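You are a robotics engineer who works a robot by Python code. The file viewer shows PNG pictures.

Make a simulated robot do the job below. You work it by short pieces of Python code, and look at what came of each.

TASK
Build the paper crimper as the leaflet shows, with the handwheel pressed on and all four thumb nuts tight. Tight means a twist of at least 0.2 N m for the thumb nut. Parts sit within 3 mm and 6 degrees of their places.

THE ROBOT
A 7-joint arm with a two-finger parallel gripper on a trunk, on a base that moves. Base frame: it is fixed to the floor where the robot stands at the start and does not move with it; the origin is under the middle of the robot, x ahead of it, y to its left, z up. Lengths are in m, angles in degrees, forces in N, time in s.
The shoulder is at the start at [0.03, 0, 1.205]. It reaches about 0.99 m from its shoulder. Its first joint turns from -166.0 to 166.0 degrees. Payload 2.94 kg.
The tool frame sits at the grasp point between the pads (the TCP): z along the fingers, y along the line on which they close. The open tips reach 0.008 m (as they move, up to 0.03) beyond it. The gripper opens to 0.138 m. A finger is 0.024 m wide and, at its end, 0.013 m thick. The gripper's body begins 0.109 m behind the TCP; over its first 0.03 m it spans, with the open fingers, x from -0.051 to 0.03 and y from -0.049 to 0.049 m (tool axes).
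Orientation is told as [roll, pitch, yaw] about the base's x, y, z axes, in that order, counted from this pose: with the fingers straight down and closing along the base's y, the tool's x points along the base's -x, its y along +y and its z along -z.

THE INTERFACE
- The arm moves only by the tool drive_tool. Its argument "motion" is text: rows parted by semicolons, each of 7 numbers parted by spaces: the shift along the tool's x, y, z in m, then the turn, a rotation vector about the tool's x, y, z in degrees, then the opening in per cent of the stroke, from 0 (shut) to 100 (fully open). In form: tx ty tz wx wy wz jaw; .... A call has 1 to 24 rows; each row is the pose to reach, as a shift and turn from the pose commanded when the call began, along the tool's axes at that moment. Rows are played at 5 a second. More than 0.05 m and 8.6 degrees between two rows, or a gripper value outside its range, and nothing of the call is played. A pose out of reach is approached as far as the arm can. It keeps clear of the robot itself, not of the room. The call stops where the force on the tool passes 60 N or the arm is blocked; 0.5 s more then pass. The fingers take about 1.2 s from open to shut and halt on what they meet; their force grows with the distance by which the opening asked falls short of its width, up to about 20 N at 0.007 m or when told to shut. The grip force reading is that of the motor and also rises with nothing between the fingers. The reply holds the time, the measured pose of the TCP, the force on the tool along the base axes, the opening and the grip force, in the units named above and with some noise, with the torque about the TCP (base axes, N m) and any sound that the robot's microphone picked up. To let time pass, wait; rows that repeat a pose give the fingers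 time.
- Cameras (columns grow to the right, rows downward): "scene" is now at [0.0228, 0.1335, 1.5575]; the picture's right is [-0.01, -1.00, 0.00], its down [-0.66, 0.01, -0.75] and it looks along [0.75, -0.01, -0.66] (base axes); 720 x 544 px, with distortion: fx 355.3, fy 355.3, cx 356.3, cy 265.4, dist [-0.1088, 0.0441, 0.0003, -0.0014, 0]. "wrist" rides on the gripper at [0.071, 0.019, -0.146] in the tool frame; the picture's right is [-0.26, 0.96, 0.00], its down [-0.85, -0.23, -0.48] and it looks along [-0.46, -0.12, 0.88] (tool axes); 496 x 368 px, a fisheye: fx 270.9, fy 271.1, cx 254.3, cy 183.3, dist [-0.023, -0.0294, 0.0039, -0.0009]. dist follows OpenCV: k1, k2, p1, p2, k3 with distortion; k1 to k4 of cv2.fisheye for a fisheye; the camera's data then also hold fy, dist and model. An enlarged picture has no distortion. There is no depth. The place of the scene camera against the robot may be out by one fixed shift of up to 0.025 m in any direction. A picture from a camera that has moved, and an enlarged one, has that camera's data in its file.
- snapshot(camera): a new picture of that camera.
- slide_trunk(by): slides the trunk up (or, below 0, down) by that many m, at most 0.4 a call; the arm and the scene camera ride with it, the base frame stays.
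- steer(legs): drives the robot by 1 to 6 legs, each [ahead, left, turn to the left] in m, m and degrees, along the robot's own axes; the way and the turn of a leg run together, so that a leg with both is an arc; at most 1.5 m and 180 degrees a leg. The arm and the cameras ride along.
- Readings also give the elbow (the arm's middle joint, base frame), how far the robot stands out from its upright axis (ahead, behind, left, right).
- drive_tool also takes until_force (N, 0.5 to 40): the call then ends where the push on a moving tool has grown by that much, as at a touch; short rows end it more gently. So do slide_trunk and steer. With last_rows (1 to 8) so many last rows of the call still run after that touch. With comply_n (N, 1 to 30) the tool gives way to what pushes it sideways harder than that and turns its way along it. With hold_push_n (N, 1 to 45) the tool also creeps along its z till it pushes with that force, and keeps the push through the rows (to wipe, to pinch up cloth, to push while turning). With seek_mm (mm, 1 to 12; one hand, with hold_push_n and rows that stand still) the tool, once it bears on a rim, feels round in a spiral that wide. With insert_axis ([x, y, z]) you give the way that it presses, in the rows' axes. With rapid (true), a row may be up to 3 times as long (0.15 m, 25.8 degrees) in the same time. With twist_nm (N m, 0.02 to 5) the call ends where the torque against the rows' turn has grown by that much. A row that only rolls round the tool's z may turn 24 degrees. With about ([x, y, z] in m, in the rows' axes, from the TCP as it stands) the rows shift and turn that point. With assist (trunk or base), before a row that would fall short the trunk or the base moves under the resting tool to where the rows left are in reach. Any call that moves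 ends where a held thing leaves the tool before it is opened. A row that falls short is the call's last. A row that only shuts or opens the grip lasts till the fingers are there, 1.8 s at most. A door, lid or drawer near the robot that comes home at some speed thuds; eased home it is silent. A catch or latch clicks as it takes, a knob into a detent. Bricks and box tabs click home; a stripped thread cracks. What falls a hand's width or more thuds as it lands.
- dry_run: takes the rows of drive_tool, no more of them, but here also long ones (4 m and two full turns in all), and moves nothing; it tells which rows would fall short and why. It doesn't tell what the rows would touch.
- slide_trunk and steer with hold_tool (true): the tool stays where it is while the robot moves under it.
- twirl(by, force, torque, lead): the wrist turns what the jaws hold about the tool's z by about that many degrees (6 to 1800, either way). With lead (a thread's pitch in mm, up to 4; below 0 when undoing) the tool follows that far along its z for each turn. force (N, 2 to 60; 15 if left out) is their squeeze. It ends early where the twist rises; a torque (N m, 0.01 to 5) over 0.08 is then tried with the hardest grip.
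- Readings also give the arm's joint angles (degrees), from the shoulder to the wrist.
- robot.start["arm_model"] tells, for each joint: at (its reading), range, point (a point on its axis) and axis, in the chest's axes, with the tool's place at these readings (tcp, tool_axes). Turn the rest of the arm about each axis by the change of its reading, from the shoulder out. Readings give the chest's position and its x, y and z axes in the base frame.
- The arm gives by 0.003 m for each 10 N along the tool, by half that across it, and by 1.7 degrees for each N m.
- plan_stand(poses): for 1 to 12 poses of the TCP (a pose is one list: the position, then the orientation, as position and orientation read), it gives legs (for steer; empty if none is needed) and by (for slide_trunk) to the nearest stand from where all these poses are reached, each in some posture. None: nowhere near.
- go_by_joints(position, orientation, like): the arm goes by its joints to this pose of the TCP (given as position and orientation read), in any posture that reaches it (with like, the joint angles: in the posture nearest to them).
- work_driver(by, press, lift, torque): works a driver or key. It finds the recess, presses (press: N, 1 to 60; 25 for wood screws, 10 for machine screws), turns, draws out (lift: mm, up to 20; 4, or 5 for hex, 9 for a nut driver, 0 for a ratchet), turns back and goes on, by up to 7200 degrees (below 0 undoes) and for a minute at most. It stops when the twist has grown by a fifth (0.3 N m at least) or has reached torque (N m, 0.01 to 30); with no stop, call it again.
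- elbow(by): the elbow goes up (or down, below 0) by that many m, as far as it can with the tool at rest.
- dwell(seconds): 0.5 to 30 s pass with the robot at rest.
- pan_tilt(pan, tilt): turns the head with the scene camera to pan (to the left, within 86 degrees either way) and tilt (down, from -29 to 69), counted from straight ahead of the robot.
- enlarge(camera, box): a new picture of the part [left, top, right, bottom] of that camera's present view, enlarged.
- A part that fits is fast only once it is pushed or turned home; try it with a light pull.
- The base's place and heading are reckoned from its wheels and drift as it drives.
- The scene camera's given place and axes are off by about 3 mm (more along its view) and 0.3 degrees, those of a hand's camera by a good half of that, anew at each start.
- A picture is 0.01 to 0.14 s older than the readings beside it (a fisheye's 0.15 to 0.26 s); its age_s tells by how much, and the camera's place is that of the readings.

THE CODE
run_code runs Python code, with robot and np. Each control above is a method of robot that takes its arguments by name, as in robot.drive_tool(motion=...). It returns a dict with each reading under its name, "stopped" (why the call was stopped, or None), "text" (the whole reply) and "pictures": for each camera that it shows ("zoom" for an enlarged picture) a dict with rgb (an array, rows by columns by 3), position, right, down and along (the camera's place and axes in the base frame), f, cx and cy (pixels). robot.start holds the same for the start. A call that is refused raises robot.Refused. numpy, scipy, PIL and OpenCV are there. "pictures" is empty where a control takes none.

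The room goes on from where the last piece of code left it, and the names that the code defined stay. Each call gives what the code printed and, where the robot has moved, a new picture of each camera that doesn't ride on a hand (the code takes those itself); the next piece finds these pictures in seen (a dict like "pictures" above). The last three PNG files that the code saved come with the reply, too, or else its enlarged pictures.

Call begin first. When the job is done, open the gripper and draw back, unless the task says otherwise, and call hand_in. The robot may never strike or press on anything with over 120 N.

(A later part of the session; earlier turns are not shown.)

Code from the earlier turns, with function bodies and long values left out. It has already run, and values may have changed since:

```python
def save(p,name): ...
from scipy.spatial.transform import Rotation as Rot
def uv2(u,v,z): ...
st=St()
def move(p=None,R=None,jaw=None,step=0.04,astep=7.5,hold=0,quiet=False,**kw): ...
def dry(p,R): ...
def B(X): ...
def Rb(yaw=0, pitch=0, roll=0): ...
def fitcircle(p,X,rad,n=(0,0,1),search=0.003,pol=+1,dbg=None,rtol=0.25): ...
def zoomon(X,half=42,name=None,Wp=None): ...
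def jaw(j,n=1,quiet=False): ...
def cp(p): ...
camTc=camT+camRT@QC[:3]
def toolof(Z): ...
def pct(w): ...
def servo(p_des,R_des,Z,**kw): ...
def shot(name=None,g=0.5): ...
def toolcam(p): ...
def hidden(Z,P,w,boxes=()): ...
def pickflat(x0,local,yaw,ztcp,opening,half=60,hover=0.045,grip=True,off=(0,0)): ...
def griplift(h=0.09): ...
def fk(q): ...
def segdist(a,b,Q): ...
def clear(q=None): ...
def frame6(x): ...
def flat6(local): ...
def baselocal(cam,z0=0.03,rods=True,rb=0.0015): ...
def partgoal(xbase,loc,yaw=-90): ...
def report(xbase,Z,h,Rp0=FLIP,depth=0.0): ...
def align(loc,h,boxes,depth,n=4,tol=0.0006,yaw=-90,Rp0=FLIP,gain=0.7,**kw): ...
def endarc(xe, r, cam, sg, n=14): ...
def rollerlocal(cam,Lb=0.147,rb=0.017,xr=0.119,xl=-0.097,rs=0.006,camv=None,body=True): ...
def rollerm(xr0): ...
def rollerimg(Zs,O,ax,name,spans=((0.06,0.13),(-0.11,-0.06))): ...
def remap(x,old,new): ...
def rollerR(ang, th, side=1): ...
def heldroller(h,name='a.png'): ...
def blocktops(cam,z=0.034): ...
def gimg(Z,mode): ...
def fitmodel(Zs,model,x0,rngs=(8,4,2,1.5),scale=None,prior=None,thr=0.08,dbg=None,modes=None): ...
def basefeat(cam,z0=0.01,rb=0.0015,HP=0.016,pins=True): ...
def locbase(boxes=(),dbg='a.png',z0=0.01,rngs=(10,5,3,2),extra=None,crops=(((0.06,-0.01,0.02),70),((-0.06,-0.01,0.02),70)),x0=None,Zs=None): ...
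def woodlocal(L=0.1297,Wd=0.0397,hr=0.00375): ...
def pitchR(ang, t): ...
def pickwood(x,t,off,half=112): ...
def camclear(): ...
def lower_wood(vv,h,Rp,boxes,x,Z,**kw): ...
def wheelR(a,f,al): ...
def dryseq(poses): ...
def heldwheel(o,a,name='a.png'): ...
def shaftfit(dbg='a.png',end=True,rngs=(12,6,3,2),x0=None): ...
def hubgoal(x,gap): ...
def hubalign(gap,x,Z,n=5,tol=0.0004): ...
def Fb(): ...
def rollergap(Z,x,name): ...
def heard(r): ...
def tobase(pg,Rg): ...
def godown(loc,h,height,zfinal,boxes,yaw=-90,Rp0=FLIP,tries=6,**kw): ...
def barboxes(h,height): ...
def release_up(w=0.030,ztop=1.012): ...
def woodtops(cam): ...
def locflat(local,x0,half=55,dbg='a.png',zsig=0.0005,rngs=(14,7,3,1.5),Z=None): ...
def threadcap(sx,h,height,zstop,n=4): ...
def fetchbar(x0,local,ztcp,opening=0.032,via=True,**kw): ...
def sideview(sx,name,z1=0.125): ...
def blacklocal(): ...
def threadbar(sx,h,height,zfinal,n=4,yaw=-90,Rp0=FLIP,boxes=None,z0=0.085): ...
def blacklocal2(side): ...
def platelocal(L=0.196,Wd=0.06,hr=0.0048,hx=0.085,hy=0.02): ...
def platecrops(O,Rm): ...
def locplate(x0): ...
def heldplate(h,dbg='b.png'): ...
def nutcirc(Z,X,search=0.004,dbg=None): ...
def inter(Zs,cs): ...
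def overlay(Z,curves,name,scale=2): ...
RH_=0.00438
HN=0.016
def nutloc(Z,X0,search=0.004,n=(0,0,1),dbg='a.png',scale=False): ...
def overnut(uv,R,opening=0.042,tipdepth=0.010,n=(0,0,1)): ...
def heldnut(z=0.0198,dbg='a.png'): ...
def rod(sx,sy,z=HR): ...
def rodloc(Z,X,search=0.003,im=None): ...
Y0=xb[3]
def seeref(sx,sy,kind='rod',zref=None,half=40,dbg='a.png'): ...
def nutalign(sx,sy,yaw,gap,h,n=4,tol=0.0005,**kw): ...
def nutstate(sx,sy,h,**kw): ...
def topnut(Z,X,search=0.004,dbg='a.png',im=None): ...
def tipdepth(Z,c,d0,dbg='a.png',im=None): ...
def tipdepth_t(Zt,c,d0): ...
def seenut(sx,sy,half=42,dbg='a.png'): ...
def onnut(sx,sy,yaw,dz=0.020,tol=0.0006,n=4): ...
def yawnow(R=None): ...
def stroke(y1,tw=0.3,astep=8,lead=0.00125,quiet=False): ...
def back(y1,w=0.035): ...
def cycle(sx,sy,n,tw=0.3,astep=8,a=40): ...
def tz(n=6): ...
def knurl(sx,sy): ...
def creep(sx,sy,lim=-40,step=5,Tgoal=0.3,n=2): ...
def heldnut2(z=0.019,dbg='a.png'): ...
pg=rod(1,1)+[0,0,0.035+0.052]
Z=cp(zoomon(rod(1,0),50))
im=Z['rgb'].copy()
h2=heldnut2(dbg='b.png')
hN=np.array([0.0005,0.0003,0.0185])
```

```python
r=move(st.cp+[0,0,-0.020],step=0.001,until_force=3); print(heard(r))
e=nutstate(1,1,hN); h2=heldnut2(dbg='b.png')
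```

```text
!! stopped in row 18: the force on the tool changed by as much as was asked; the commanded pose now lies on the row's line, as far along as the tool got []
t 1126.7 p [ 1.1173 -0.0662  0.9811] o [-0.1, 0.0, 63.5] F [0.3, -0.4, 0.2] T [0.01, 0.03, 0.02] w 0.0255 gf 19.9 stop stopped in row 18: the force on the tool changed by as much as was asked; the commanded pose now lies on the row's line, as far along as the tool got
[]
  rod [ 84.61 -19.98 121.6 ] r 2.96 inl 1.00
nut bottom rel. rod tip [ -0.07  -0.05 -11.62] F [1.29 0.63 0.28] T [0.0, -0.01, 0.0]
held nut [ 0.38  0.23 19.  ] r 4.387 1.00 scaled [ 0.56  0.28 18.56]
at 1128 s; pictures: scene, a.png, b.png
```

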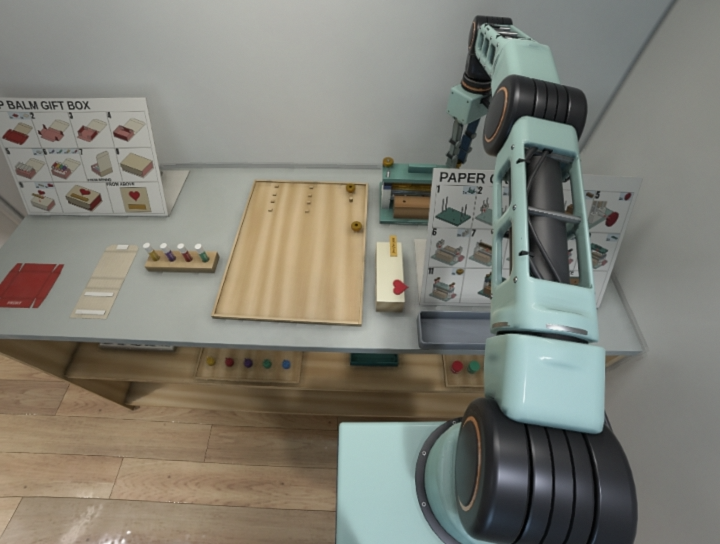

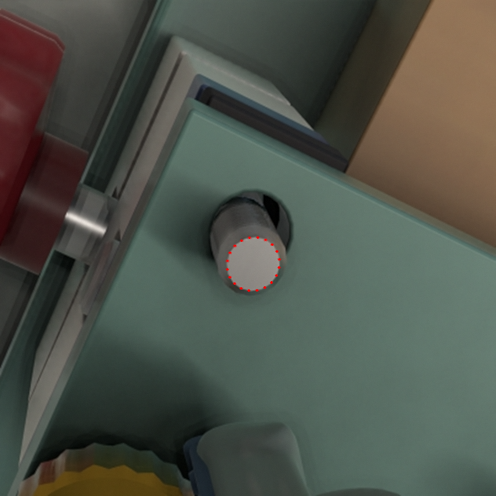

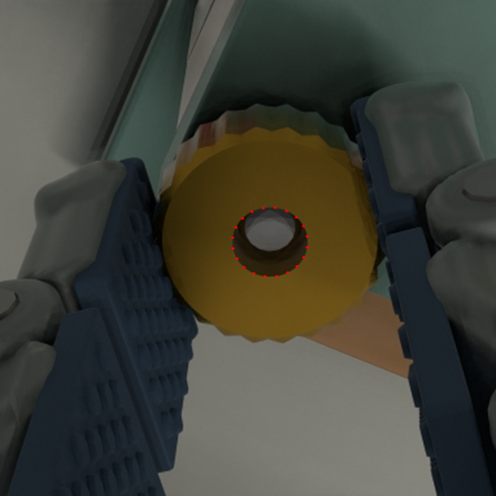

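```python
def cycle(sx,sy,n,tw=0.3,astep=8,a=40,dstop=-0.0003):
    for k in range(n):
        onnut(sx,sy,a,dz=0.0195,tol=0.0009,n=2)
        if st.nd[(sx,sy)]<dstop: return None
        jaw(0,quiet=True); r=stroke(-a,tw,astep); st.nd[(sx,sy)]-=0.00025
        if r['stopped']: return r
        r=back(a)
        if r['stopped']: return r
st.nd[(1,1)]=0.0042
r=move(st.cp+[0,0,-0.0008],step=0.0008,hold=1); r=stroke(-40,0.3,5); st.nd[(1,1)]-=0.00025
if not r['stopped']:
    back(40); r=cycle(1,1,6)
print(r and r['text']); seenut(1,1);
```

```text
t 1128.2 p [ 1.1173 -0.0661  0.9811] o [-0.1, 0.1, 63.3] F [2.0, -1.9, 1.6] T [-0.05, 0.0, 0.03] w 0.0255 gf 19.6 stop None
stroke 39.8 -> -40.1 F [2.6  0.55 2.2 ] T [-0.18, -0.03, 0.05] w 0.0255 None []
  nut [ 84.74  19.38 125.55] tip depth 3.18 q 1.00 0.55 in tool [ 0.69  0.11 18.03]
  nut [ 85.84  19.91 125.49] tip depth 3.89 q 1.00 0.78 in tool [ 0.8   0.2  18.74]
stroke 40.0 -> -40.3 F [1.36 0.38 0.67] T [-0.07, 0.02, -0.03] w 0.0268 None []
  nut [ 84.71  19.85 125.16] tip depth 3.56 q 1.00 0.80 in tool [-0.29 -0.4  19.15]
stroke 40.0 -> -40.5 F [ 2.75 -1.69 -0.15] T [-0.04, 0.01, 0.01] w 0.0272 None []
  nut [ 85.13  19.98 124.91] tip depth 3.31 q 1.00 0.80 in tool [ 0.32 -0.45 18.89]
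stroke 40.0 -> -40.5 F [ 2.48  0.06 -0.23] T [-0.01, 0.0, 0.04] w 0.0278 None []
  nut [ 84.78  19.86 124.61] tip depth 3.01 q 1.00 0.92 in tool [ 1.05 -0.93 18.33]
  nut [ 84.09  20.53 124.63] tip depth 3.03 q 1.00 0.93 in tool [ 0.02  0.16 20.29]
stroke 39.9 -> -39.9 F [1.51 0.52 0.14] T [0.0, 0.0, 0.02] w 0.0257 None []
  nut [ 84.4   20.44 124.4 ] tip depth 2.80 q 1.00 0.97 in tool [-0.08  0.18 20.13]
stroke 40.1 -> -40.3 F [-0.3  -0.    0.19] T [-0.02, 0.03, 0.01] w 0.0267 None []
  nut [ 83.93  20.16 124.18] tip depth 2.58 q 1.00 1.00 in tool [ 0.11  0.11 20.4 ]
stroke 40.0 -> -40.2 F [-0.34  0.45  0.09] T [0.01, 0.01, 0.01] w 0.0276 None []
None
  nut [ 84.33  19.93 123.91] tip depth 2.31 q 1.00 1.00 in tool [-0.21  0.43 20.35]
at 1180 s; pictures: scene, a.png
```

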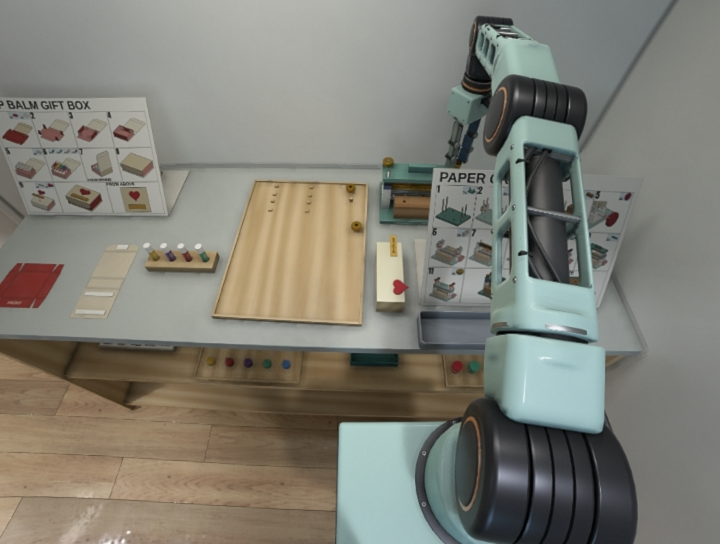

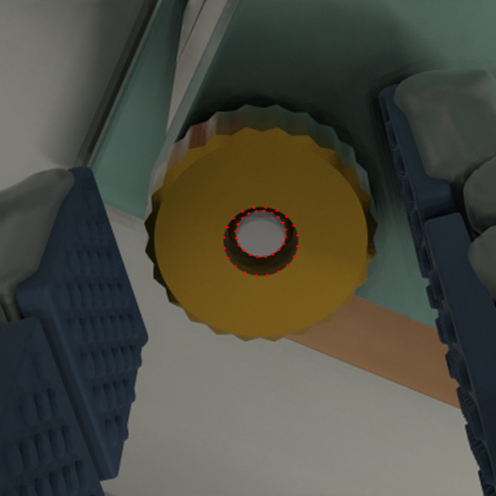

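```python
r=cycle(1,1,14,dstop=-0.00035); print(r and r['text'])
if r is None:
    jaw(0); T=creep(1,1,Tgoal=0.28); seenut(1,1)
```

```text
nut [ 84.33  19.88 123.92] tip depth 2.32 q 1.00 1.00 in tool [-0.2   0.4  20.35]
stroke 39.9 -> -40.2 F [-1.23  0.5   0.09] T [0.01, 0.01, 0.0] w 0.0274 None []
  nut [ 84.55  19.65 123.64] tip depth 2.04 q 1.00 1.00 in tool [ 0.2   0.88 20.06]
stroke 40.1 -> -40.2 F [-0.7  -0.48  0.43] T [0.0, 0.01, 0.02] w 0.0256 None []
  nut [ 84.65  20.33 123.38] tip depth 1.78 q 1.00 1.00 in tool [-0.53  0.65 20.12]
stroke 39.9 -> -40.4 F [-0.81 -2.65  0.3 ] T [0.08, 0.06, 0.03] w 0.0269 None []
  nut [ 84.88  19.39 123.1 ] tip depth 1.50 q 1.00 1.00 in tool [-0.43 -0.05 20.52]
  nut [ 85.29  19.99 123.1 ] tip depth 1.50 q 1.00 1.00 in tool [-0.38  0.04 19.41]
stroke 40.0 -> -39.9 F [0.01 0.84 2.06] T [-0.03, 0.02, 0.01] w 0.0279 None []
  nut [ 85.05  19.63 122.82] tip depth 1.22 q 1.00 1.00 in tool [ 0.47 -0.01 19.25]
stroke 40.1 -> -39.8 F [0.13 0.51 0.1 ] T [-0.02, 0.02, -0.02] w 0.0277 None []
  nut [ 85.12  19.6  122.54] tip depth 0.94 q 1.00 1.00 in tool [-0.02  0.19 19.5 ]
stroke 40.0 -> -39.9 F [ 0.06 -0.71 -0.3 ] T [0.03, -0.04, 0.02] w 0.0257 None []
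  nut [ 85.01  20.78 122.3 ] tip depth 0.70 q 1.00 1.00 in tool [ 0.09  0.36 19.64]
stroke 40.0 -> -40.0 F [-0.04  0.03 -0.28] T [0.02, -0.02, -0.03] w 0.0268 None []
  nut [ 84.84  20.84 122.01] tip depth 0.41 q 1.00 1.00 in tool [ 0.4   0.12 18.9 ]
stroke 40.0 -> -40.1 F [ 0.7   2.82 -0.02] T [-0.02, -0.02, 0.02] w 0.0276 None []
  nut [ 85.03  19.97 121.74] tip depth 0.14 q 1.00 1.00 in tool [-0.25  0.38 19.03]
stroke 40.1 -> -40.1 F [-1.53 -0.58  0.43] T [0.0, 0.0, 0.01] w 0.0273 None []
  nut [ 84.23  20.25 121.47] tip depth -0.13 q 1.00 1.00 in tool [ 0.06  0.08 19.92]
stroke 40.1 -> -40.0 F [ 0.18 -0.36  0.09] T [0.01, -0.02, 0.07] w 0.0256 None []
  nut [ 84.35  19.76 121.24] tip depth -0.36 q 1.00 1.00 in tool [ 0.29  0.06 19.61]
None
t 1253.1 p [ 1.1166 -0.0656  0.9774] o [-0.2, -0.1, 63.4] F [0.8, -0.5, 0.1] T [-0.01, -0.01, 0.0] w 0.0269 gf 19.9 stop None
hand 4.6 nut 4.6 (4.6) T 0.060 0.0269 [ 0.09 -0.27  0.37] []
hand 9.6 nut 9.7 (5.1) T 0.057 0.0269 [-0.35  0.3   0.08] []
hand 14.7 nut 15.0 (5.3) T 0.053 0.0269 [-2.21  2.01  0.33] []
hand 19.7 nut 20.0 (5.0) T 0.063 0.0269 [-0.28 -1.11 -2.61] []
hand 24.7 nut 25.1 (5.1) T 0.040 0.0269 [-0.27  2.38 -0.1 ] []
hand 29.7 nut 30.1 (5.0) T 0.063 0.0269 [-2.06 -0.82 -0.19] []
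hand 34.6 nut 35.1 (5.0) T 0.063 0.0269 [-0.51  2.92 -2.46] []
hand 39.6 nut 40.1 (5.0) T 0.093 0.0269 [-0.23  2.36 -2.24] []
hand 44.5 nut 45.0 (4.9) T 0.057 0.0269 [ 0.33 -1.09 -0.36] []
hand 49.6 nut 50.2 (5.1) T 0.077 0.0269 [-0.07 -0.56 -2.9 ] []
hand 54.7 nut 55.2 (5.0) T 0.080 0.0269 [-0.18 -1.4  -2.11] []
hand 59.5 nut 60.1 (5.0) T 0.073 0.0269 [ 0.06 -1.09 -0.25] []
hand 64.8 nut 65.3 (5.2) T 0.093 0.0269 [ 0.09 -2.26 -2.66] []
hand 69.7 nut 70.2 (4.9) T 0.073 0.0269 [ 2.03 -0.69 -2.29] []
hand 74.7 nut 75.2 (5.0) T 0.090 0.0269 [ 0.65 -2.85 -1.79] []
hand 79.6 nut 80.2 (5.0) T 0.113 0.0269 [ 3.13 -1.44 -0.93] []
  nut [ 84.58  20.32 120.99] tip depth -0.61 q 1.00 1.00 in tool [ 0.55  0.25 18.97]
at 1294 s; pictures: scene, a.png
```

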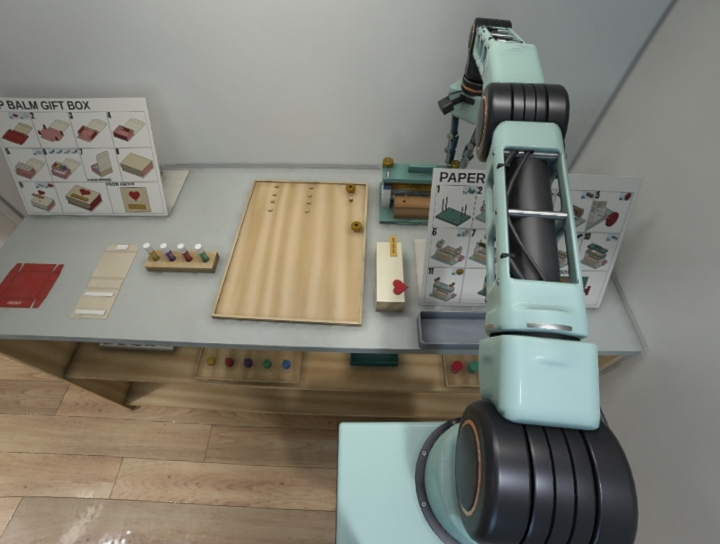

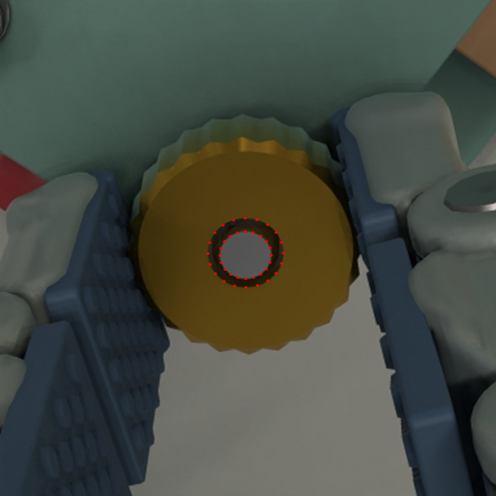

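```python
back(40); onnut(1,1,40,dz=0.019,n=3); jaw(0); T=creep(1,1,Tgoal=0.27); seenut(1,1);
```

```text
nut [ 84.41  20.95 121.01] tip depth -0.59 q 1.00 1.00 in tool [-0.51  0.18 20.17]
  nut [ 84.97  20.34 121.  ] tip depth -0.60 q 1.00 1.00 in tool [ 0.31  0.7  19.15]
  nut [ 84.68  20.48 121.01] tip depth -0.59 q 1.00 1.00 in tool [-0.13 -0.27 18.51]
t 1301.4 p [ 1.1164 -0.0663  0.9753] o [0.2, 0.2, 63.5] F [1.3, -1.9, 0.3] T [0.01, 0.08, 0.01] w 0.0278 gf 19.9 stop None
hand 4.6 nut 4.8 (4.8) T 0.080 0.0278 [2.52 0.64 0.27] []
hand 9.7 nut 9.5 (4.8) T 0.120 0.0278 [ 0.05  0.38 -0.29] []
hand 14.9 nut 14.7 (5.2) T 0.097 0.0278 [ 0.83  0.27 -0.39] []
hand 19.7 nut 19.7 (5.0) T 0.080 0.0278 [-0.01  0.75  0.35] []
hand 25.1 nut 22.4 (2.7) T 0.103 0.0278 [-0.36  0.09 -0.17] []
hand 29.8 nut 23.0 (0.6) T 0.060 0.0278 [ 0.31  0.56 -0.18] []
hand 34.8 nut 23.1 (0.1) T 0.067 0.0271 [-0.42 -0.32 -0.16] []
hand 39.7 nut 23.0 (-0.1) T -0.013 0.0266 [-0.06  0.18  0.17] []
hand 44.9 nut 22.7 (-0.3) T -0.037 0.0259 [ 0.31 -1.23 -3.17] []
hand 49.8 nut 24.5 (1.8) T 0.113 0.0254 [ 3.03 -0.32  0.27] []
hand 54.7 nut 29.2 (4.8) T 0.113 0.0254 [ 2.88 -0.5  -0.21] []
hand 59.7 nut 34.2 (5.0) T 0.117 0.0254 [ 2.89 -0.08  0.05] []
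hand 64.9 nut 39.3 (5.1) T 0.127 0.0254 [ 2.4   1.34 -1.97] []
hand 69.7 nut 43.8 (4.5) T 0.130 0.0254 [ 0.32 -1.39  0.17] []
hand 74.8 nut 48.8 (5.0) T 0.160 0.0254 [ 2.34 -0.81 -0.11] []
hand 79.8 nut 53.6 (4.9) T 0.160 0.0254 [ 2.7   0.06 -0.26] []
  nut [ 84.48  19.8  120.84] tip depth -0.76 q 1.00 1.00 in tool [ 0.16  0.3  17.96]
at 1342 s; pictures: scene, a.png
```

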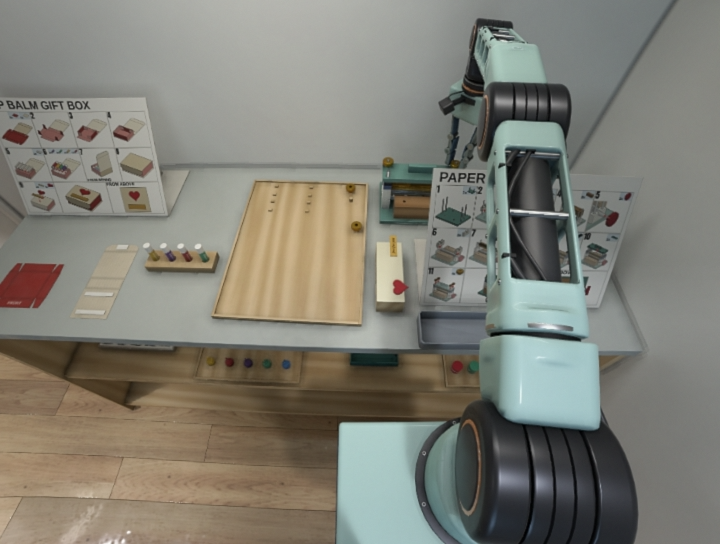

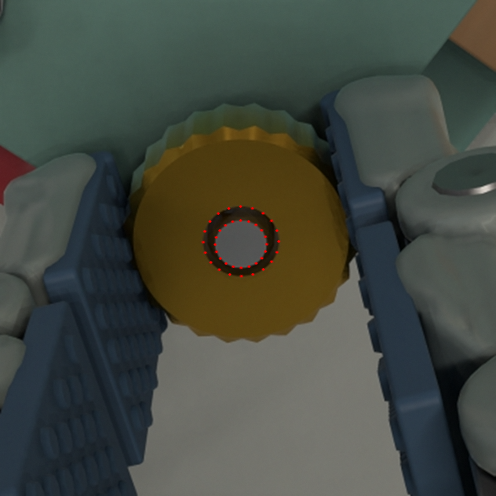

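```python
back(5); onnut(1,1,5,dz=0.019,n=3); jaw(0); T=creep(1,1,step=3,Tgoal=0.26); seenut(1,1)
T=creep(1,1,lim=yawnow(st.cR)-3,step=1,Tgoal=0.42,n=4)
```

```text
nut [ 84.93  20.03 120.85] tip depth -0.75 q 1.00 1.00 in tool [-0.65  0.7  18.  ]
  nut [ 84.56  20.09 120.85] tip depth -0.75 q 1.00 1.00 in tool [ 0.43 -0.13 19.2 ]
t 1346.8 p [ 1.1173 -0.066   0.9767] o [-0.2, -0.1, 28.8] F [1.6, -0.8, 0.0] T [0.0, 0.02, -0.01] w 0.0254 gf 19.9 stop None
hand 2.8 nut 2.6 (2.6) T 0.120 0.0254 [ 0.47  2.42 -0.09] []
hand 5.9 nut 5.5 (2.9) T 0.110 0.0254 [2.07 2.37 0.21] []
hand 8.6 nut 8.2 (2.7) T 0.110 0.0254 [ 1.88  2.65 -0.08] []
hand 11.8 nut 11.2 (3.0) T 0.143 0.0254 [ 2.06  2.75 -0.4 ] []
hand 14.8 nut 14.2 (3.0) T 0.170 0.0254 [ 2.79  0.84 -0.01] []
hand 17.8 nut 17.0 (2.8) T 0.170 0.0254 [2.26 0.05 0.17] []
hand 20.7 nut 20.0 (2.9) T 0.180 0.0254 [ 2.37  2.12 -0.18] []
hand 23.9 nut 22.9 (2.9) T 0.160 0.0257 [1.28 2.54 0.15] []
hand 26.8 nut 25.7 (2.8) T 0.157 0.0257 [ 1.15  0.02 -0.08] []
hand 29.7 nut 28.7 (3.0) T 0.183 0.0257 [ 2.44 -0.47 -0.28] []
hand 32.3 nut 30.4 (1.8) T 0.330 0.0257 [2.52 1.16 0.  ] []
  nut [ 84.81  20.6  120.77] tip depth -0.83 q 1.00 1.00 in tool [ 0.07  0.22 19.27]
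hand 1.1 nut -0.0 (-0.0) T 0.314 0.0257 [ 2.53  1.17 -0.27] []
hand 2.4 nut -0.2 (-0.1) T 0.306 0.0264 [ 2.69 -0.98 -0.19] []
hand 3.1 nut -0.3 (-0.1) T 0.306 0.0264 [ 2.54 -0.4  -0.15] []
at 1382 s; pictures: scene, a.png
```

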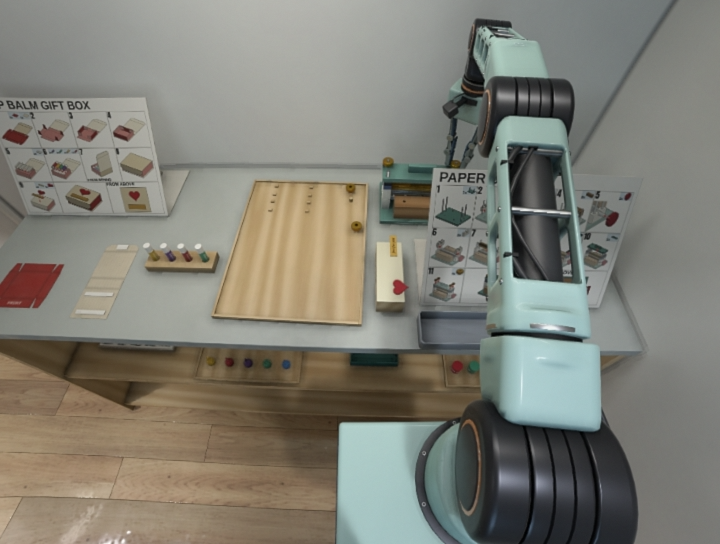

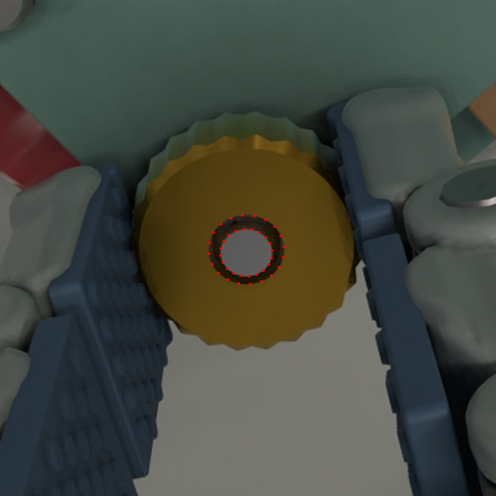

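```python
def leave(sx,sy):
    move(R=st.R,quiet=True); jaw(pct(0.035),quiet=True); k=knurl(sx,sy); st.kn[(sx,sy)]=k; print('knurl',k); seenut(sx,sy)
    r=move(st.cp+[0,0,0.014],step=0.004,until_force=5,quiet=True); print(r['stopped']); 
    if not r['stopped']: move(np.r_[st.cp[:2],1.04],step=0.012)
st.kn={(-1,1):14.1}
leave(1,1)
move(uv2(0.36,0.955,1.04),Rb(-30),quiet=True); move(uv2(0.27,0.88,1.02),Rb(-90),quiet=True); print(dry(uv2(0.285,0.869,0.865),Rb(-90)),clear())
X,Z=overnut((0.286,0.870),Rb(-90)); print(clear())
```

```text
knurl 6.654893326886696
  nut [ 83.47  20.29 120.77] tip depth -0.83 q 1.00 1.00 in tool [ 0.38 -0.05 18.83]
None
t 1386.2 p [ 1.1162 -0.0658  1.0409] o [-0.1, -0.2, -6.5] F [0.9, -1.0, -0.2] T [0.02, 0.0, 0.02] w 0.0348 gf 0.1 stop None
every row is in reach {'upper': np.float64(0.428), 'fore': np.float64(0.275), 'hand': np.float64(0.18), 'cam': np.float64(0.279), 'wrist': array([0.271, 0.878, 1.295]), 'elbow': array([0.327, 0.554, 1.421])}
nut r 4.396 inl 1.00 dz 0.74 | R 12.556 inl 0.97 dz 1.51 | off [-0. -0.  0.]
nut in tool [ 0.5673  0.4526 50.8829] [0.2855 0.8695 0.845 ]
nut r 4.404 inl 1.00 dz 1.01 | R 12.571 inl 0.98 dz 1.64 | off [-0.   -0.01  0.  ]
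nut in tool [-0.4589 -0.8052 38.158 ] [0.2857 0.8694 0.845 ]
nut r 4.406 inl 1.00 dz 1.09 | R 12.570 inl 0.98 dz 1.62 | off [ 0. -0.  0.]
nut in tool [-0.487  -0.6292 38.1041] [0.2856 0.8691 0.845 ]
nut r 4.373 inl 1.00 dz -0.30 | R 12.479 inl 0.97 dz 0.29 | off [ 0.   -0.01  0.  ]
t 1397.0 p [0.909  0.108  0.8646] o [0.2, 0.1, -65.3] F [0.3, 0.1, -0.4] T [0.01, 0.02, -0.01] w 0.0417 gf 0.1 stop None
nut r 4.397 inl 1.00 dz 0.66 | R 12.554 inl 0.93 dz 1.25 | off [-0.   -0.01  0.  ]
nut in tool [ 0.8976  0.9484 19.438 ]
{'upper': np.float64(0.358), 'fore': np.float64(0.166), 'hand': np.float64(0.162), 'cam': np.float64(0.251), 'wrist': array([0.287, 0.868, 1.137]), 'elbow': array([0.324, 0.596, 1.356])}
at 1398 s; pictures: scene, a.png
```

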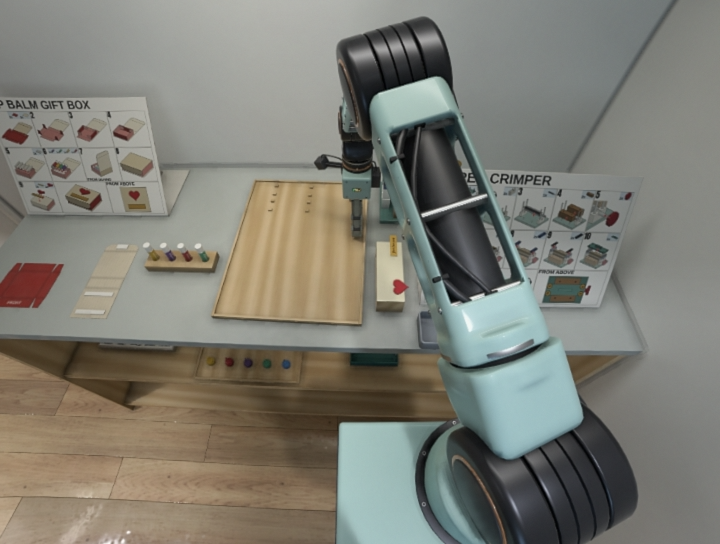

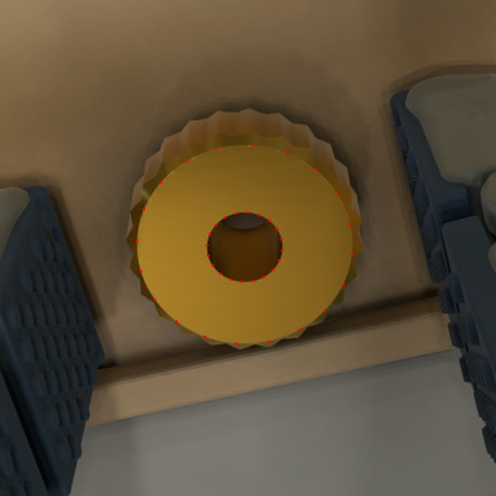

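```python
def finegrip(X,R):
    for i in range(3):
        shot(); Z=cp(zoomon(X,42)); X=nutloc(Z,X); pt,Rt=toolof(Z); e=Rt.T@(X-pt); print('nut in tool',e*1000)
        e=e+[0.0003,0,0]
        if abs(e[0])<0.0005 and abs(e[1])<0.0008 or i==2: break
        move(st.cp+Rt@[e[0]*0.7,e[1]*0.7,0],quiet=True)
    jaw(0,quiet=True); jaw(0); return heldnut2()
hN=finegrip(X,Rb(-90))
move(st.cp+[0,0,0.015],step=0.004,quiet=True); move(np.r_[st.cp[:2],1.045],step=0.025)
pg=rod(1,-1)+[0,0,0.035+0.052]; print(dry(pg,Rb(Y0)))
move(uv2(0.36,0.95,1.045),Rb(Y0),quiet=True); print(clear(),camclear())
move(pg,Rb(Y0),step=0.03); print(clear(),camclear())
h2=heldnut2(dbg='b.png')
W=shot('w.png'); Z=cp(zoomon(rod(1,0),50)); im=Z['rgb'].copy()
ct=rodloc(Z,rod(1,-1),im=im); save(im,'a.png'); print(st.r['joint angles'])
```

```text
nut r 4.393 inl 1.00 dz 0.51 | R 12.547 inl 0.93 dz 1.15 | off [-0.   -0.01  0.  ]
nut in tool [ 0.9619  0.8473 19.5164]
nut r 4.401 inl 1.00 dz 0.81 | R 12.570 inl 0.93 dz 1.46 | off [ 0.   -0.02  0.  ]
nut in tool [-0.1653 -0.1505 19.7394]
t 1400.0 p [0.9095 0.1091 0.8645] o [0.2, 0.1, -65.3] F [-0.2, 0.2, -0.1] T [0.03, 0.02, -0.01] w 0.0274 gf 19.8 stop None
held nut [ 0.13  0.23 19.  ] r 4.383 1.00 scaled [ 0.26  0.26 18.68]
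t 1403.5 p [0.9072 0.1099 1.046 ] o [0.2, 0.0, -65.3] F [-0.2, 0.1, -0.8] T [-0.01, 0.01, 0.0] w 0.0274 gf 20.3 stop None
every row is in reach
{'upper': np.float64(0.35), 'fore': np.float64(0.259), 'hand': np.float64(0.166), 'cam': np.float64(0.168), 'wrist': array([0.36 , 0.95 , 1.317]), 'elbow': array([0.406, 0.606, 1.374])} 0.14
t 1407.9 p [ 1.0792 -0.0817  1.0457] o [-0.3, -0.3, 24.0] F [0.4, 0.2, -0.3] T [-0.05, -0.03, -0.05] w 0.0274 gf 19.7 stop None
{'upper': np.float64(0.36), 'fore': np.float64(0.254), 'hand': np.float64(0.142), 'cam': np.float64(0.134), 'wrist': array([0.529, 0.942, 1.317]), 'elbow': array([0.486, 0.599, 1.383])} 0.115
held nut [ 0.14  0.22 19.  ] r 4.396 1.00 scaled [ 0.47  0.31 18.21]
  rod [ 84.94 -19.65 121.6 ] r 2.97 inl 0.88
[9.8, 53.9, 2.2, 52.5, -2.2, 73.4, -5.7]
at 1409 s; pictures: scene, b.png, w.png, a.png
```

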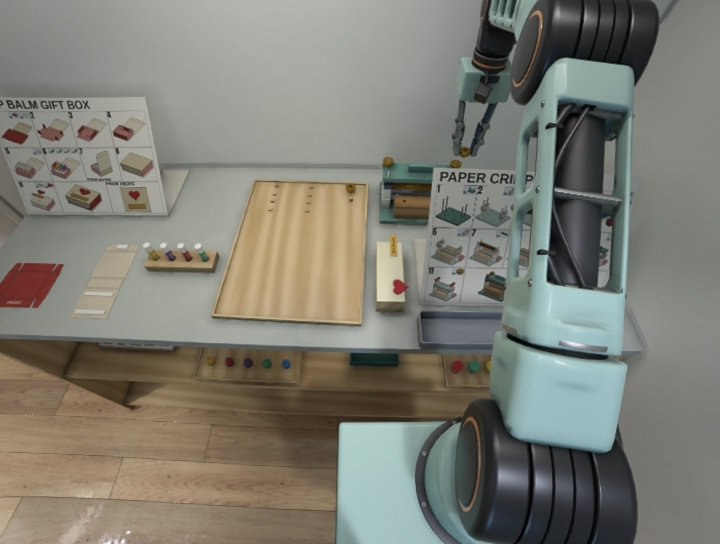

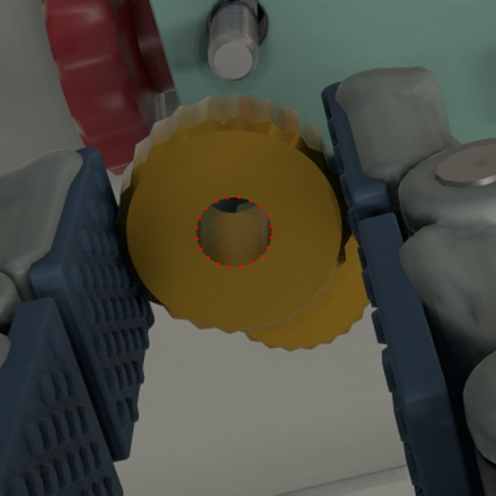

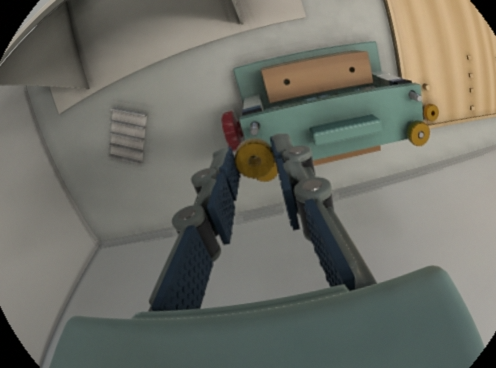

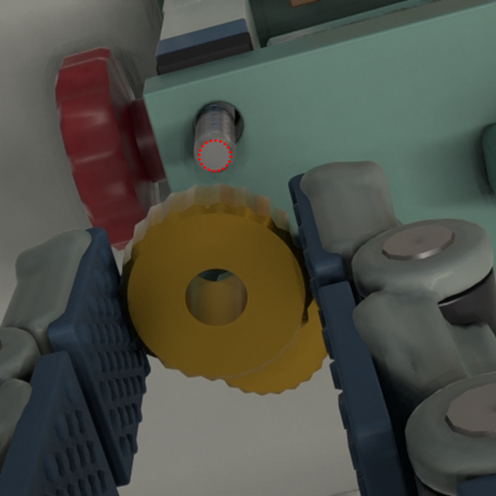

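```python
hN=np.array([0.0003,0.00027,0.0186])
servo(ct+[0,0,0.005]-Rb(Y0)@(hN+[0,0,HN]),Rb(Y0),Z,step=0.008,until_force=4); print(camclear(),clear())
e=nutalign(1,-1,0,0.003,hN,n=5)
```

```text
t 1411.3 p [ 1.0806 -0.0817  0.9981] o [0.1, -0.2, 23.9] F [-0.5, 0.7, 0.5] T [0.0, -0.01, 0.0] w 0.0274 gf 20.1 stop None
0.076 {'upper': np.float64(0.34), 'fore': np.float64(0.217), 'hand': np.float64(0.144), 'cam': np.float64(0.097), 'wrist': array([0.532, 0.945, 1.271]), 'elbow': array([0.489, 0.609, 1.366])}
  rod [ 84.41  19.62 121.6 ] r 2.97 inl 1.00
nut bottom rel. rod tip [-0.02  1.09  5.57] rot [-0.08  0.05 -0.17]
  rod [ 84.54  19.42 121.6 ] r 2.98 inl 1.00
nut bottom rel. rod tip [ 0.13 -0.03  3.77] rot [-0.11 -0.    0.17]
at 1413 s; pictures: scene, a.png
```

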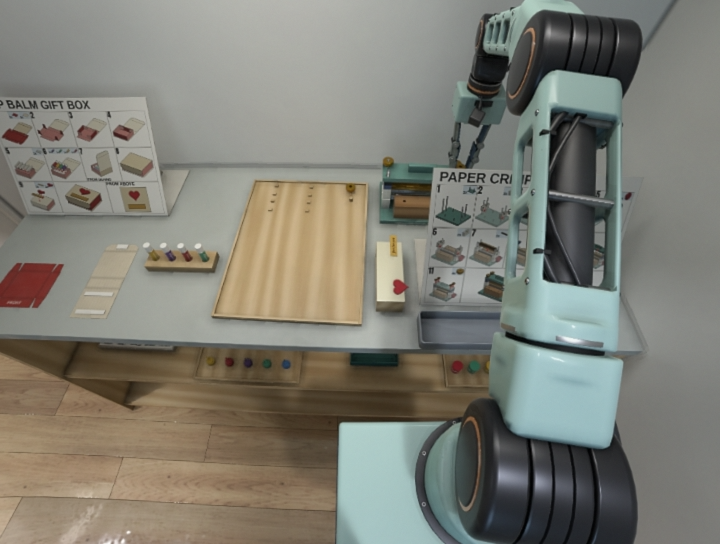

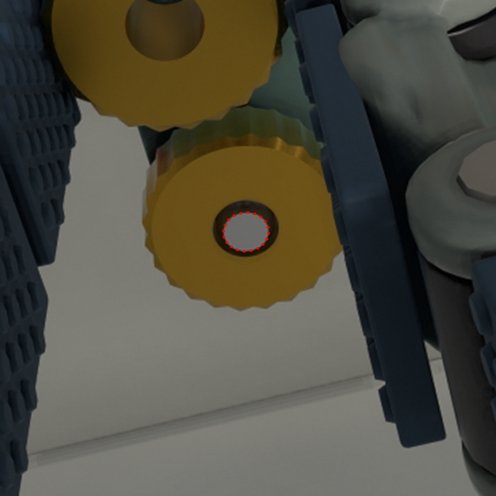

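```python
r=move(st.cp+[0,0,-0.020],step=0.001,until_force=3); print(heard(r))
e=nutstate(1,-1,hN); h2=heldnut2(dbg='b.png'); print(camclear())
```

```text
!! stopped in row 16: the force on the tool changed by as much as was asked; the commanded pose now lies on the row's line, as far along as the tool got []
t 1416.7 p [ 1.0809 -0.0812  0.9805] o [0.2, -0.1, 23.5] F [0.6, 0.1, 0.0] T [0.01, 0.01, -0.01] w 0.0274 gf 19.6 stop stopped in row 16: the force on the tool changed by as much as was asked; the commanded pose now lies on the row's line, as far along as the tool got
[]
  rod [ 83.78  20.73 121.6 ] r 2.98 inl 1.00
nut bottom rel. rod tip [ -0.     0.13 -11.66] F [ 0.25 -0.26  0.02] T [-0.04, 0.01, 0.0]
held nut [ 0.2   0.25 19.  ] r 4.380 1.00 scaled [ 0.27  0.27 18.82]
0.065
at 1418 s; pictures: scene, a.png, b.png
```

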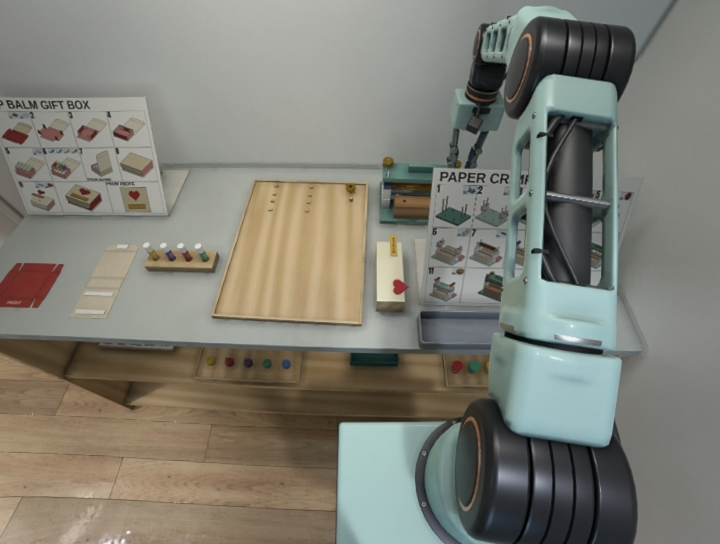

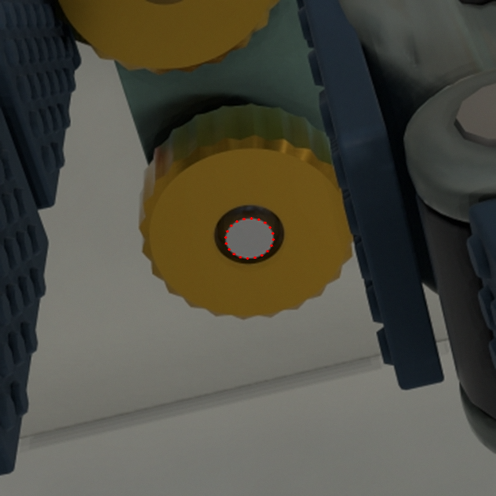

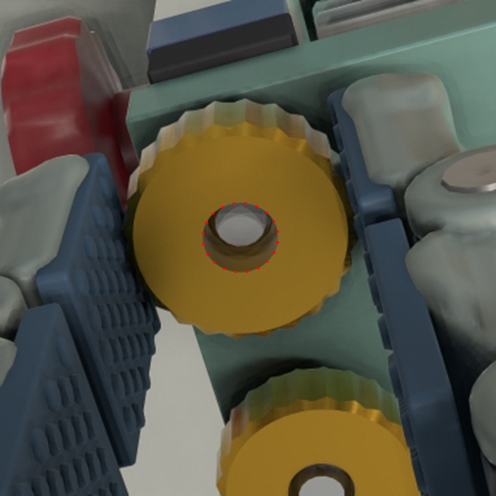

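```python
st.nd[(1,-1)]=0.0042
r=move(R=Rot.from_euler('z',40-yawnow(st.cR),degrees=True).as_matrix()@st.cR,astep=5,twist_nm=0.2); print(Fb())
r=move(st.cp+[0,0,-0.0008],step=0.0008,hold=1); r=stroke(-40,0.3,5); st.nd[(1,-1)]-=0.00025
shot(); zoomon(rod(1,-0.5),60,'b.png')
if not r['stopped']:
    back(40); shot(); zoomon(rod(1,-0.5),60,'c.png'); r=cycle(1,-1,5)
print(r and r['text']); seenut(1,-1);
```

```text
!! stopped in row 7: the torque grew by the amount asked; the commanded pose is now the measured one []
t 1419.9 p [ 1.0808 -0.081   0.9803] o [0.0, -0.1, 47.9] F [-1.8, -0.9, 0.4] T [-0.02, 0.0, -0.15] w 0.0255 gf 20.0 stop stopped in row 7: the torque grew by the amount asked; the commanded pose is now the measured one
[ 0.1  -2.01  0.4 ]
t 1420.4 p [ 1.0808 -0.081   0.9803] o [0.0, -0.1, 47.9] F [0.5, 0.7, 2.3] T [-0.02, -0.03, -0.15] w 0.0255 gf 19.8 stop None
stroke 24.2 -> -40.1 F [0.27 0.55 2.2 ] T [-0.02, 0.0, 0.05] w 0.0255 None []
  nut [ 83.88 -20.08 125.55] tip depth 3.11 q 1.00 0.68 in tool [ 0.36 -0.22 17.87]
  nut [ 84.49 -20.45 125.55] tip depth 3.07 q 1.00 0.68 in tool [ 0.39 -0.23 18.91]
stroke 39.9 -> -40.0 F [0.79 0.34 0.22] T [0.0, -0.03, -0.04] w 0.0267 None []
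  nut [ 83.72 -19.93 125.3 ] tip depth 3.02 q 1.00 0.70 in tool [-0.3   0.63 19.33]
stroke 40.0 -> -40.1 F [ 0.12  0.14 -0.26] T [0.0, -0.03, -0.01] w 0.0273 None []
  nut [ 83.61 -19.15 124.46] tip depth 2.86 q 1.00 0.73 in tool [-1.09  0.45 19.82]
  nut [ 84.33 -18.2  124.49] tip depth 2.89 q 1.00 0.75 in tool [-0.62  0.43 20.47]
stroke 40.0 -> -40.1 F [ 2.55 -2.35  0.07] T [-0.09, 0.07, 0.03] w 0.0279 None []
  nut [ 84.34 -19.74 124.63] tip depth 3.03 q 1.00 0.78 in tool [ 1.03 -0.04 19.38]
  nut [ 85.12 -21.19 124.63] tip depth 3.03 q 1.00 0.80 in tool [ 0.23  0.73 19.69]
stroke 40.0 -> -39.9 F [ 0.49 -0.01  1.94] T [-0.04, 0.0, 0.01] w 0.0257 None []
  nut [ 84.69 -19.8  124.47] tip depth 2.87 q 1.00 0.88 in tool [-0.2   0.34 18.54]
stroke 40.1 -> -40.0 F [-0.11 -0.51  0.07] T [0.01, -0.01, 0.01] w 0.027 None []
None
  nut [ 84.32 -20.13 124.23] tip depth 2.63 q 1.00 0.88 in tool [ 0.54  0.6  19.37]
at 1467 s; pictures: scene, b.png, c.png, a.png
```

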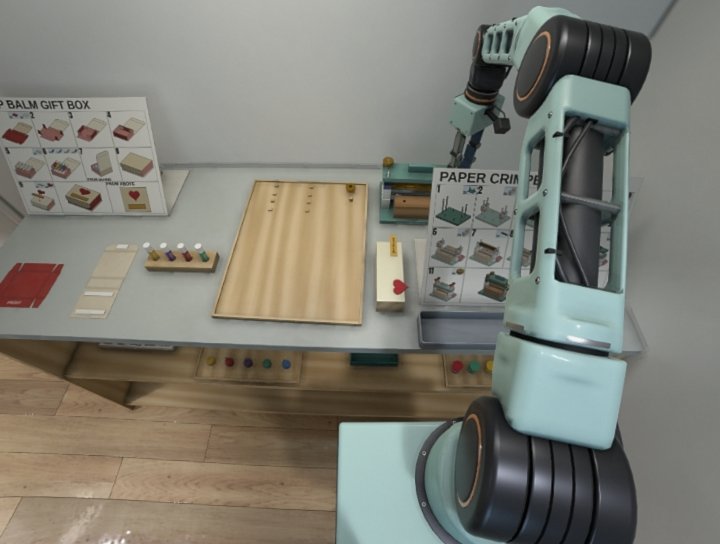

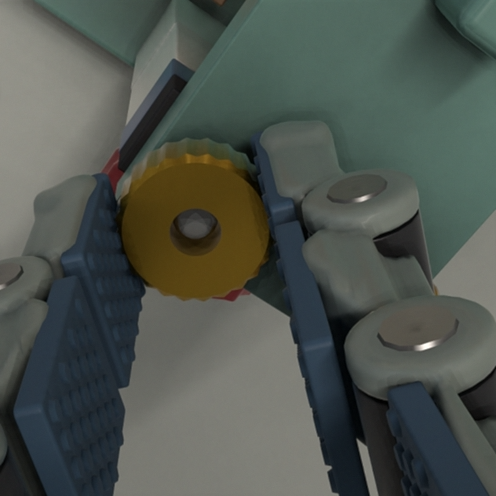

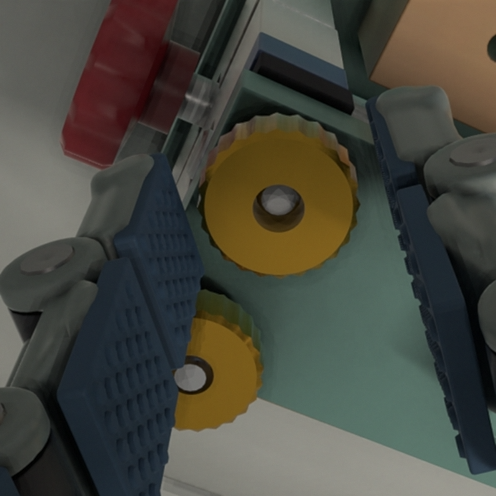

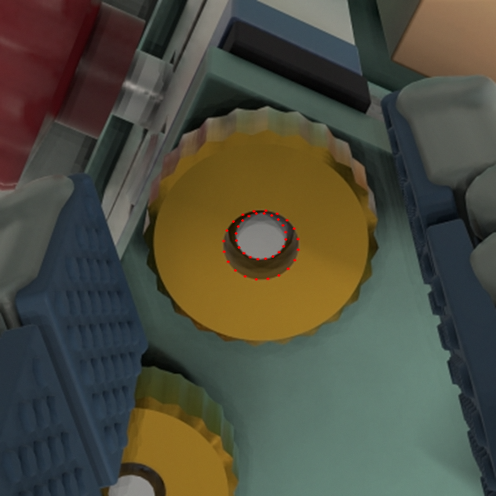

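```python
r=cycle(1,-1,15,dstop=-0.00035); print(r and r['text'])
if r is None:
    jaw(0); T=creep(1,-1,Tgoal=0.27); seenut(1,-1)
```

```text
nut [ 84.35 -20.12 124.24] tip depth 2.64 q 1.00 0.88 in tool [ 0.55  0.59 19.42]
stroke 39.9 -> -39.9 F [2.78 0.08 0.05] T [-0.02, -0.04, 0.04] w 0.0277 None []
  nut [ 84.87 -19.41 124.  ] tip depth 2.40 q 1.00 0.97 in tool [ 0.28  0.03 18.97]
stroke 40.0 -> -39.8 F [ 0.82 -0.93  0.08] T [0.05, -0.02, -0.02] w 0.0273 None []
  nut [ 84.28 -20.15 123.73] tip depth 2.13 q 1.00 1.00 in tool [ 0.07  0.28 18.63]
stroke 40.0 -> -40.0 F [ 0.16 -0.32  0.68] T [0.02, 0.01, -0.01] w 0.0256 None []
  nut [ 84.4  -20.23 123.46] tip depth 1.86 q 0.98 1.00 in tool [ 0.35  0.45 18.37]
  nut [ 85.95 -20.6  123.46] tip depth 1.86 q 0.98 1.00 in tool [-0.17  0.13 20.27]
stroke 40.0 -> -39.9 F [ 0.64 -0.33  0.2 ] T [-0.03, -0.04, 0.0] w 0.0267 None []
  nut [ 85.07 -19.87 123.18] tip depth 1.58 q 0.97 1.00 in tool [ 0.06 -0.03 19.44]
stroke 40.0 -> -40.1 F [ 0.07 -0.04 -0.24] T [-0.02, 0.0, -0.04] w 0.0276 None []
  nut [ 84.6  -20.75 122.89] tip depth 1.29 q 0.97 1.00 in tool [-0.2   0.43 19.68]
stroke 40.0 -> -39.9 F [ 0.37 -1.83 -0.18] T [0.01, 0.02, 0.05] w 0.0275 None []
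  nut [ 83.88 -20.26 122.61] tip depth 1.01 q 0.95 1.00 in tool [ 0.35 -0.39 19.72]
stroke 40.1 -> -40.2 F [1.52 2.73 0.17] T [0.02, -0.01, 0.01] w 0.0258 None []
  nut [ 84.58 -19.91 122.37] tip depth 0.77 q 0.95 1.00 in tool [-0.92  0.05 20.42]
stroke 40.0 -> -40.2 F [-0.21  0.02  0.05] T [0.03, 0.0, -0.01] w 0.0267 None []
  nut [ 84.67 -20.25 122.09] tip depth 0.49 q 0.90 1.00 in tool [ 0.16 -0.59 19.21]
stroke 40.0 -> -40.1 F [ 2.93  2.38 -0.29] T [-0.03, -0.08, 0.02] w 0.0276 None []
  nut [ 83.85 -20.6  121.81] tip depth 0.21 q 0.88 1.00 in tool [-0.11  0.15 19.07]
stroke 40.0 -> -40.0 F [ 0.29 -0.31  0.07] T [-0.02, 0.02, -0.02] w 0.0278 None []
  nut [ 85.06 -20.36 121.54] tip depth -0.06 q 0.87 1.00 in tool [ 0.34 -0.71 19.38]
stroke 40.0 -> -39.9 F [ 0.54 -0.13 -0.07] T [0.03, -0.01, 0.0] w 0.0256 None []
  nut [ 84.53 -20.01 121.29] tip depth -0.31 q 0.87 1.00 in tool [ 0.1   0.06 19.56]
stroke 39.9 -> -40.1 F [ 1.87 -0.29  2.15] T [-0.05, -0.02, 0.03] w 0.027 None []
  nut [ 84.46 -20.27 121.04] tip depth -0.56 q 0.83 1.00 in tool [-0.05 -0.41 19.42]
None
t 1555.7 p [ 1.0803 -0.0829  0.9768] o [0.0, 0.0, 63.7] F [1.7, -0.6, 1.0] T [0.03, -0.05, 0.02] w 0.0275 gf 19.9 stop None
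hand 4.7 nut 4.8 (4.8) T 0.040 0.0275 [3.17 0.76 0.23] []
hand 10.0 nut 9.9 (5.0) T 0.063 0.0275 [ 2.03  2.48 -0.24] []
hand 14.7 nut 14.7 (4.8) T 0.070 0.0275 [ 3.03  1.91 -0.1 ] []
hand 19.9 nut 19.6 (5.0) T 0.067 0.0275 [2.48 1.88 0.17] []
hand 24.7 nut 24.4 (4.7) T 0.053 0.0275 [0.52 1.11 0.1 ] []
hand 29.6 nut 29.2 (4.9) T 0.063 0.0275 [ 1.64  2.47 -0.04] []
hand 34.8 nut 34.3 (5.1) T 0.093 0.0275 [-0.15  0.09 -0.12] []
hand 39.7 nut 39.3 (5.0) T 0.080 0.0275 [-0.25 -0.14 -0.37] []
hand 44.6 nut 44.0 (4.7) T 0.073 0.0275 [ 0.24 -0.33 -0.26] []
hand 49.7 nut 49.2 (5.2) T 0.053 0.0275 [ 2.68  0.14 -0.09] []
hand 55.0 nut 54.1 (4.9) T 0.120 0.0275 [ 0.16  0.06 -0.2 ] []
hand 59.5 nut 56.0 (1.9) T 0.043 0.0275 [-0.2  -1.3  -2.98] []
hand 64.7 nut 56.1 (0.1) T 0.057 0.0275 [ 0.18 -0.83 -2.81] []
hand 69.9 nut 55.6 (-0.6) T 0.040 0.0269 [ 1.95 -0.53 -0.68] []
hand 75.1 nut 55.3 (-0.2) T -0.003 0.0264 [ 3.06 -1.05 -0.85] []
hand 80.0 nut 55.8 (0.5) T 0.023 0.0254 [ 2.62 -0.94 -0.06] []
  nut [ 83.63 -19.56 120.89] tip depth -0.71 q 0.75 1.00 in tool [ 0.33  0.27 20.39]
at 1596 s; pictures: scene, a.png
```

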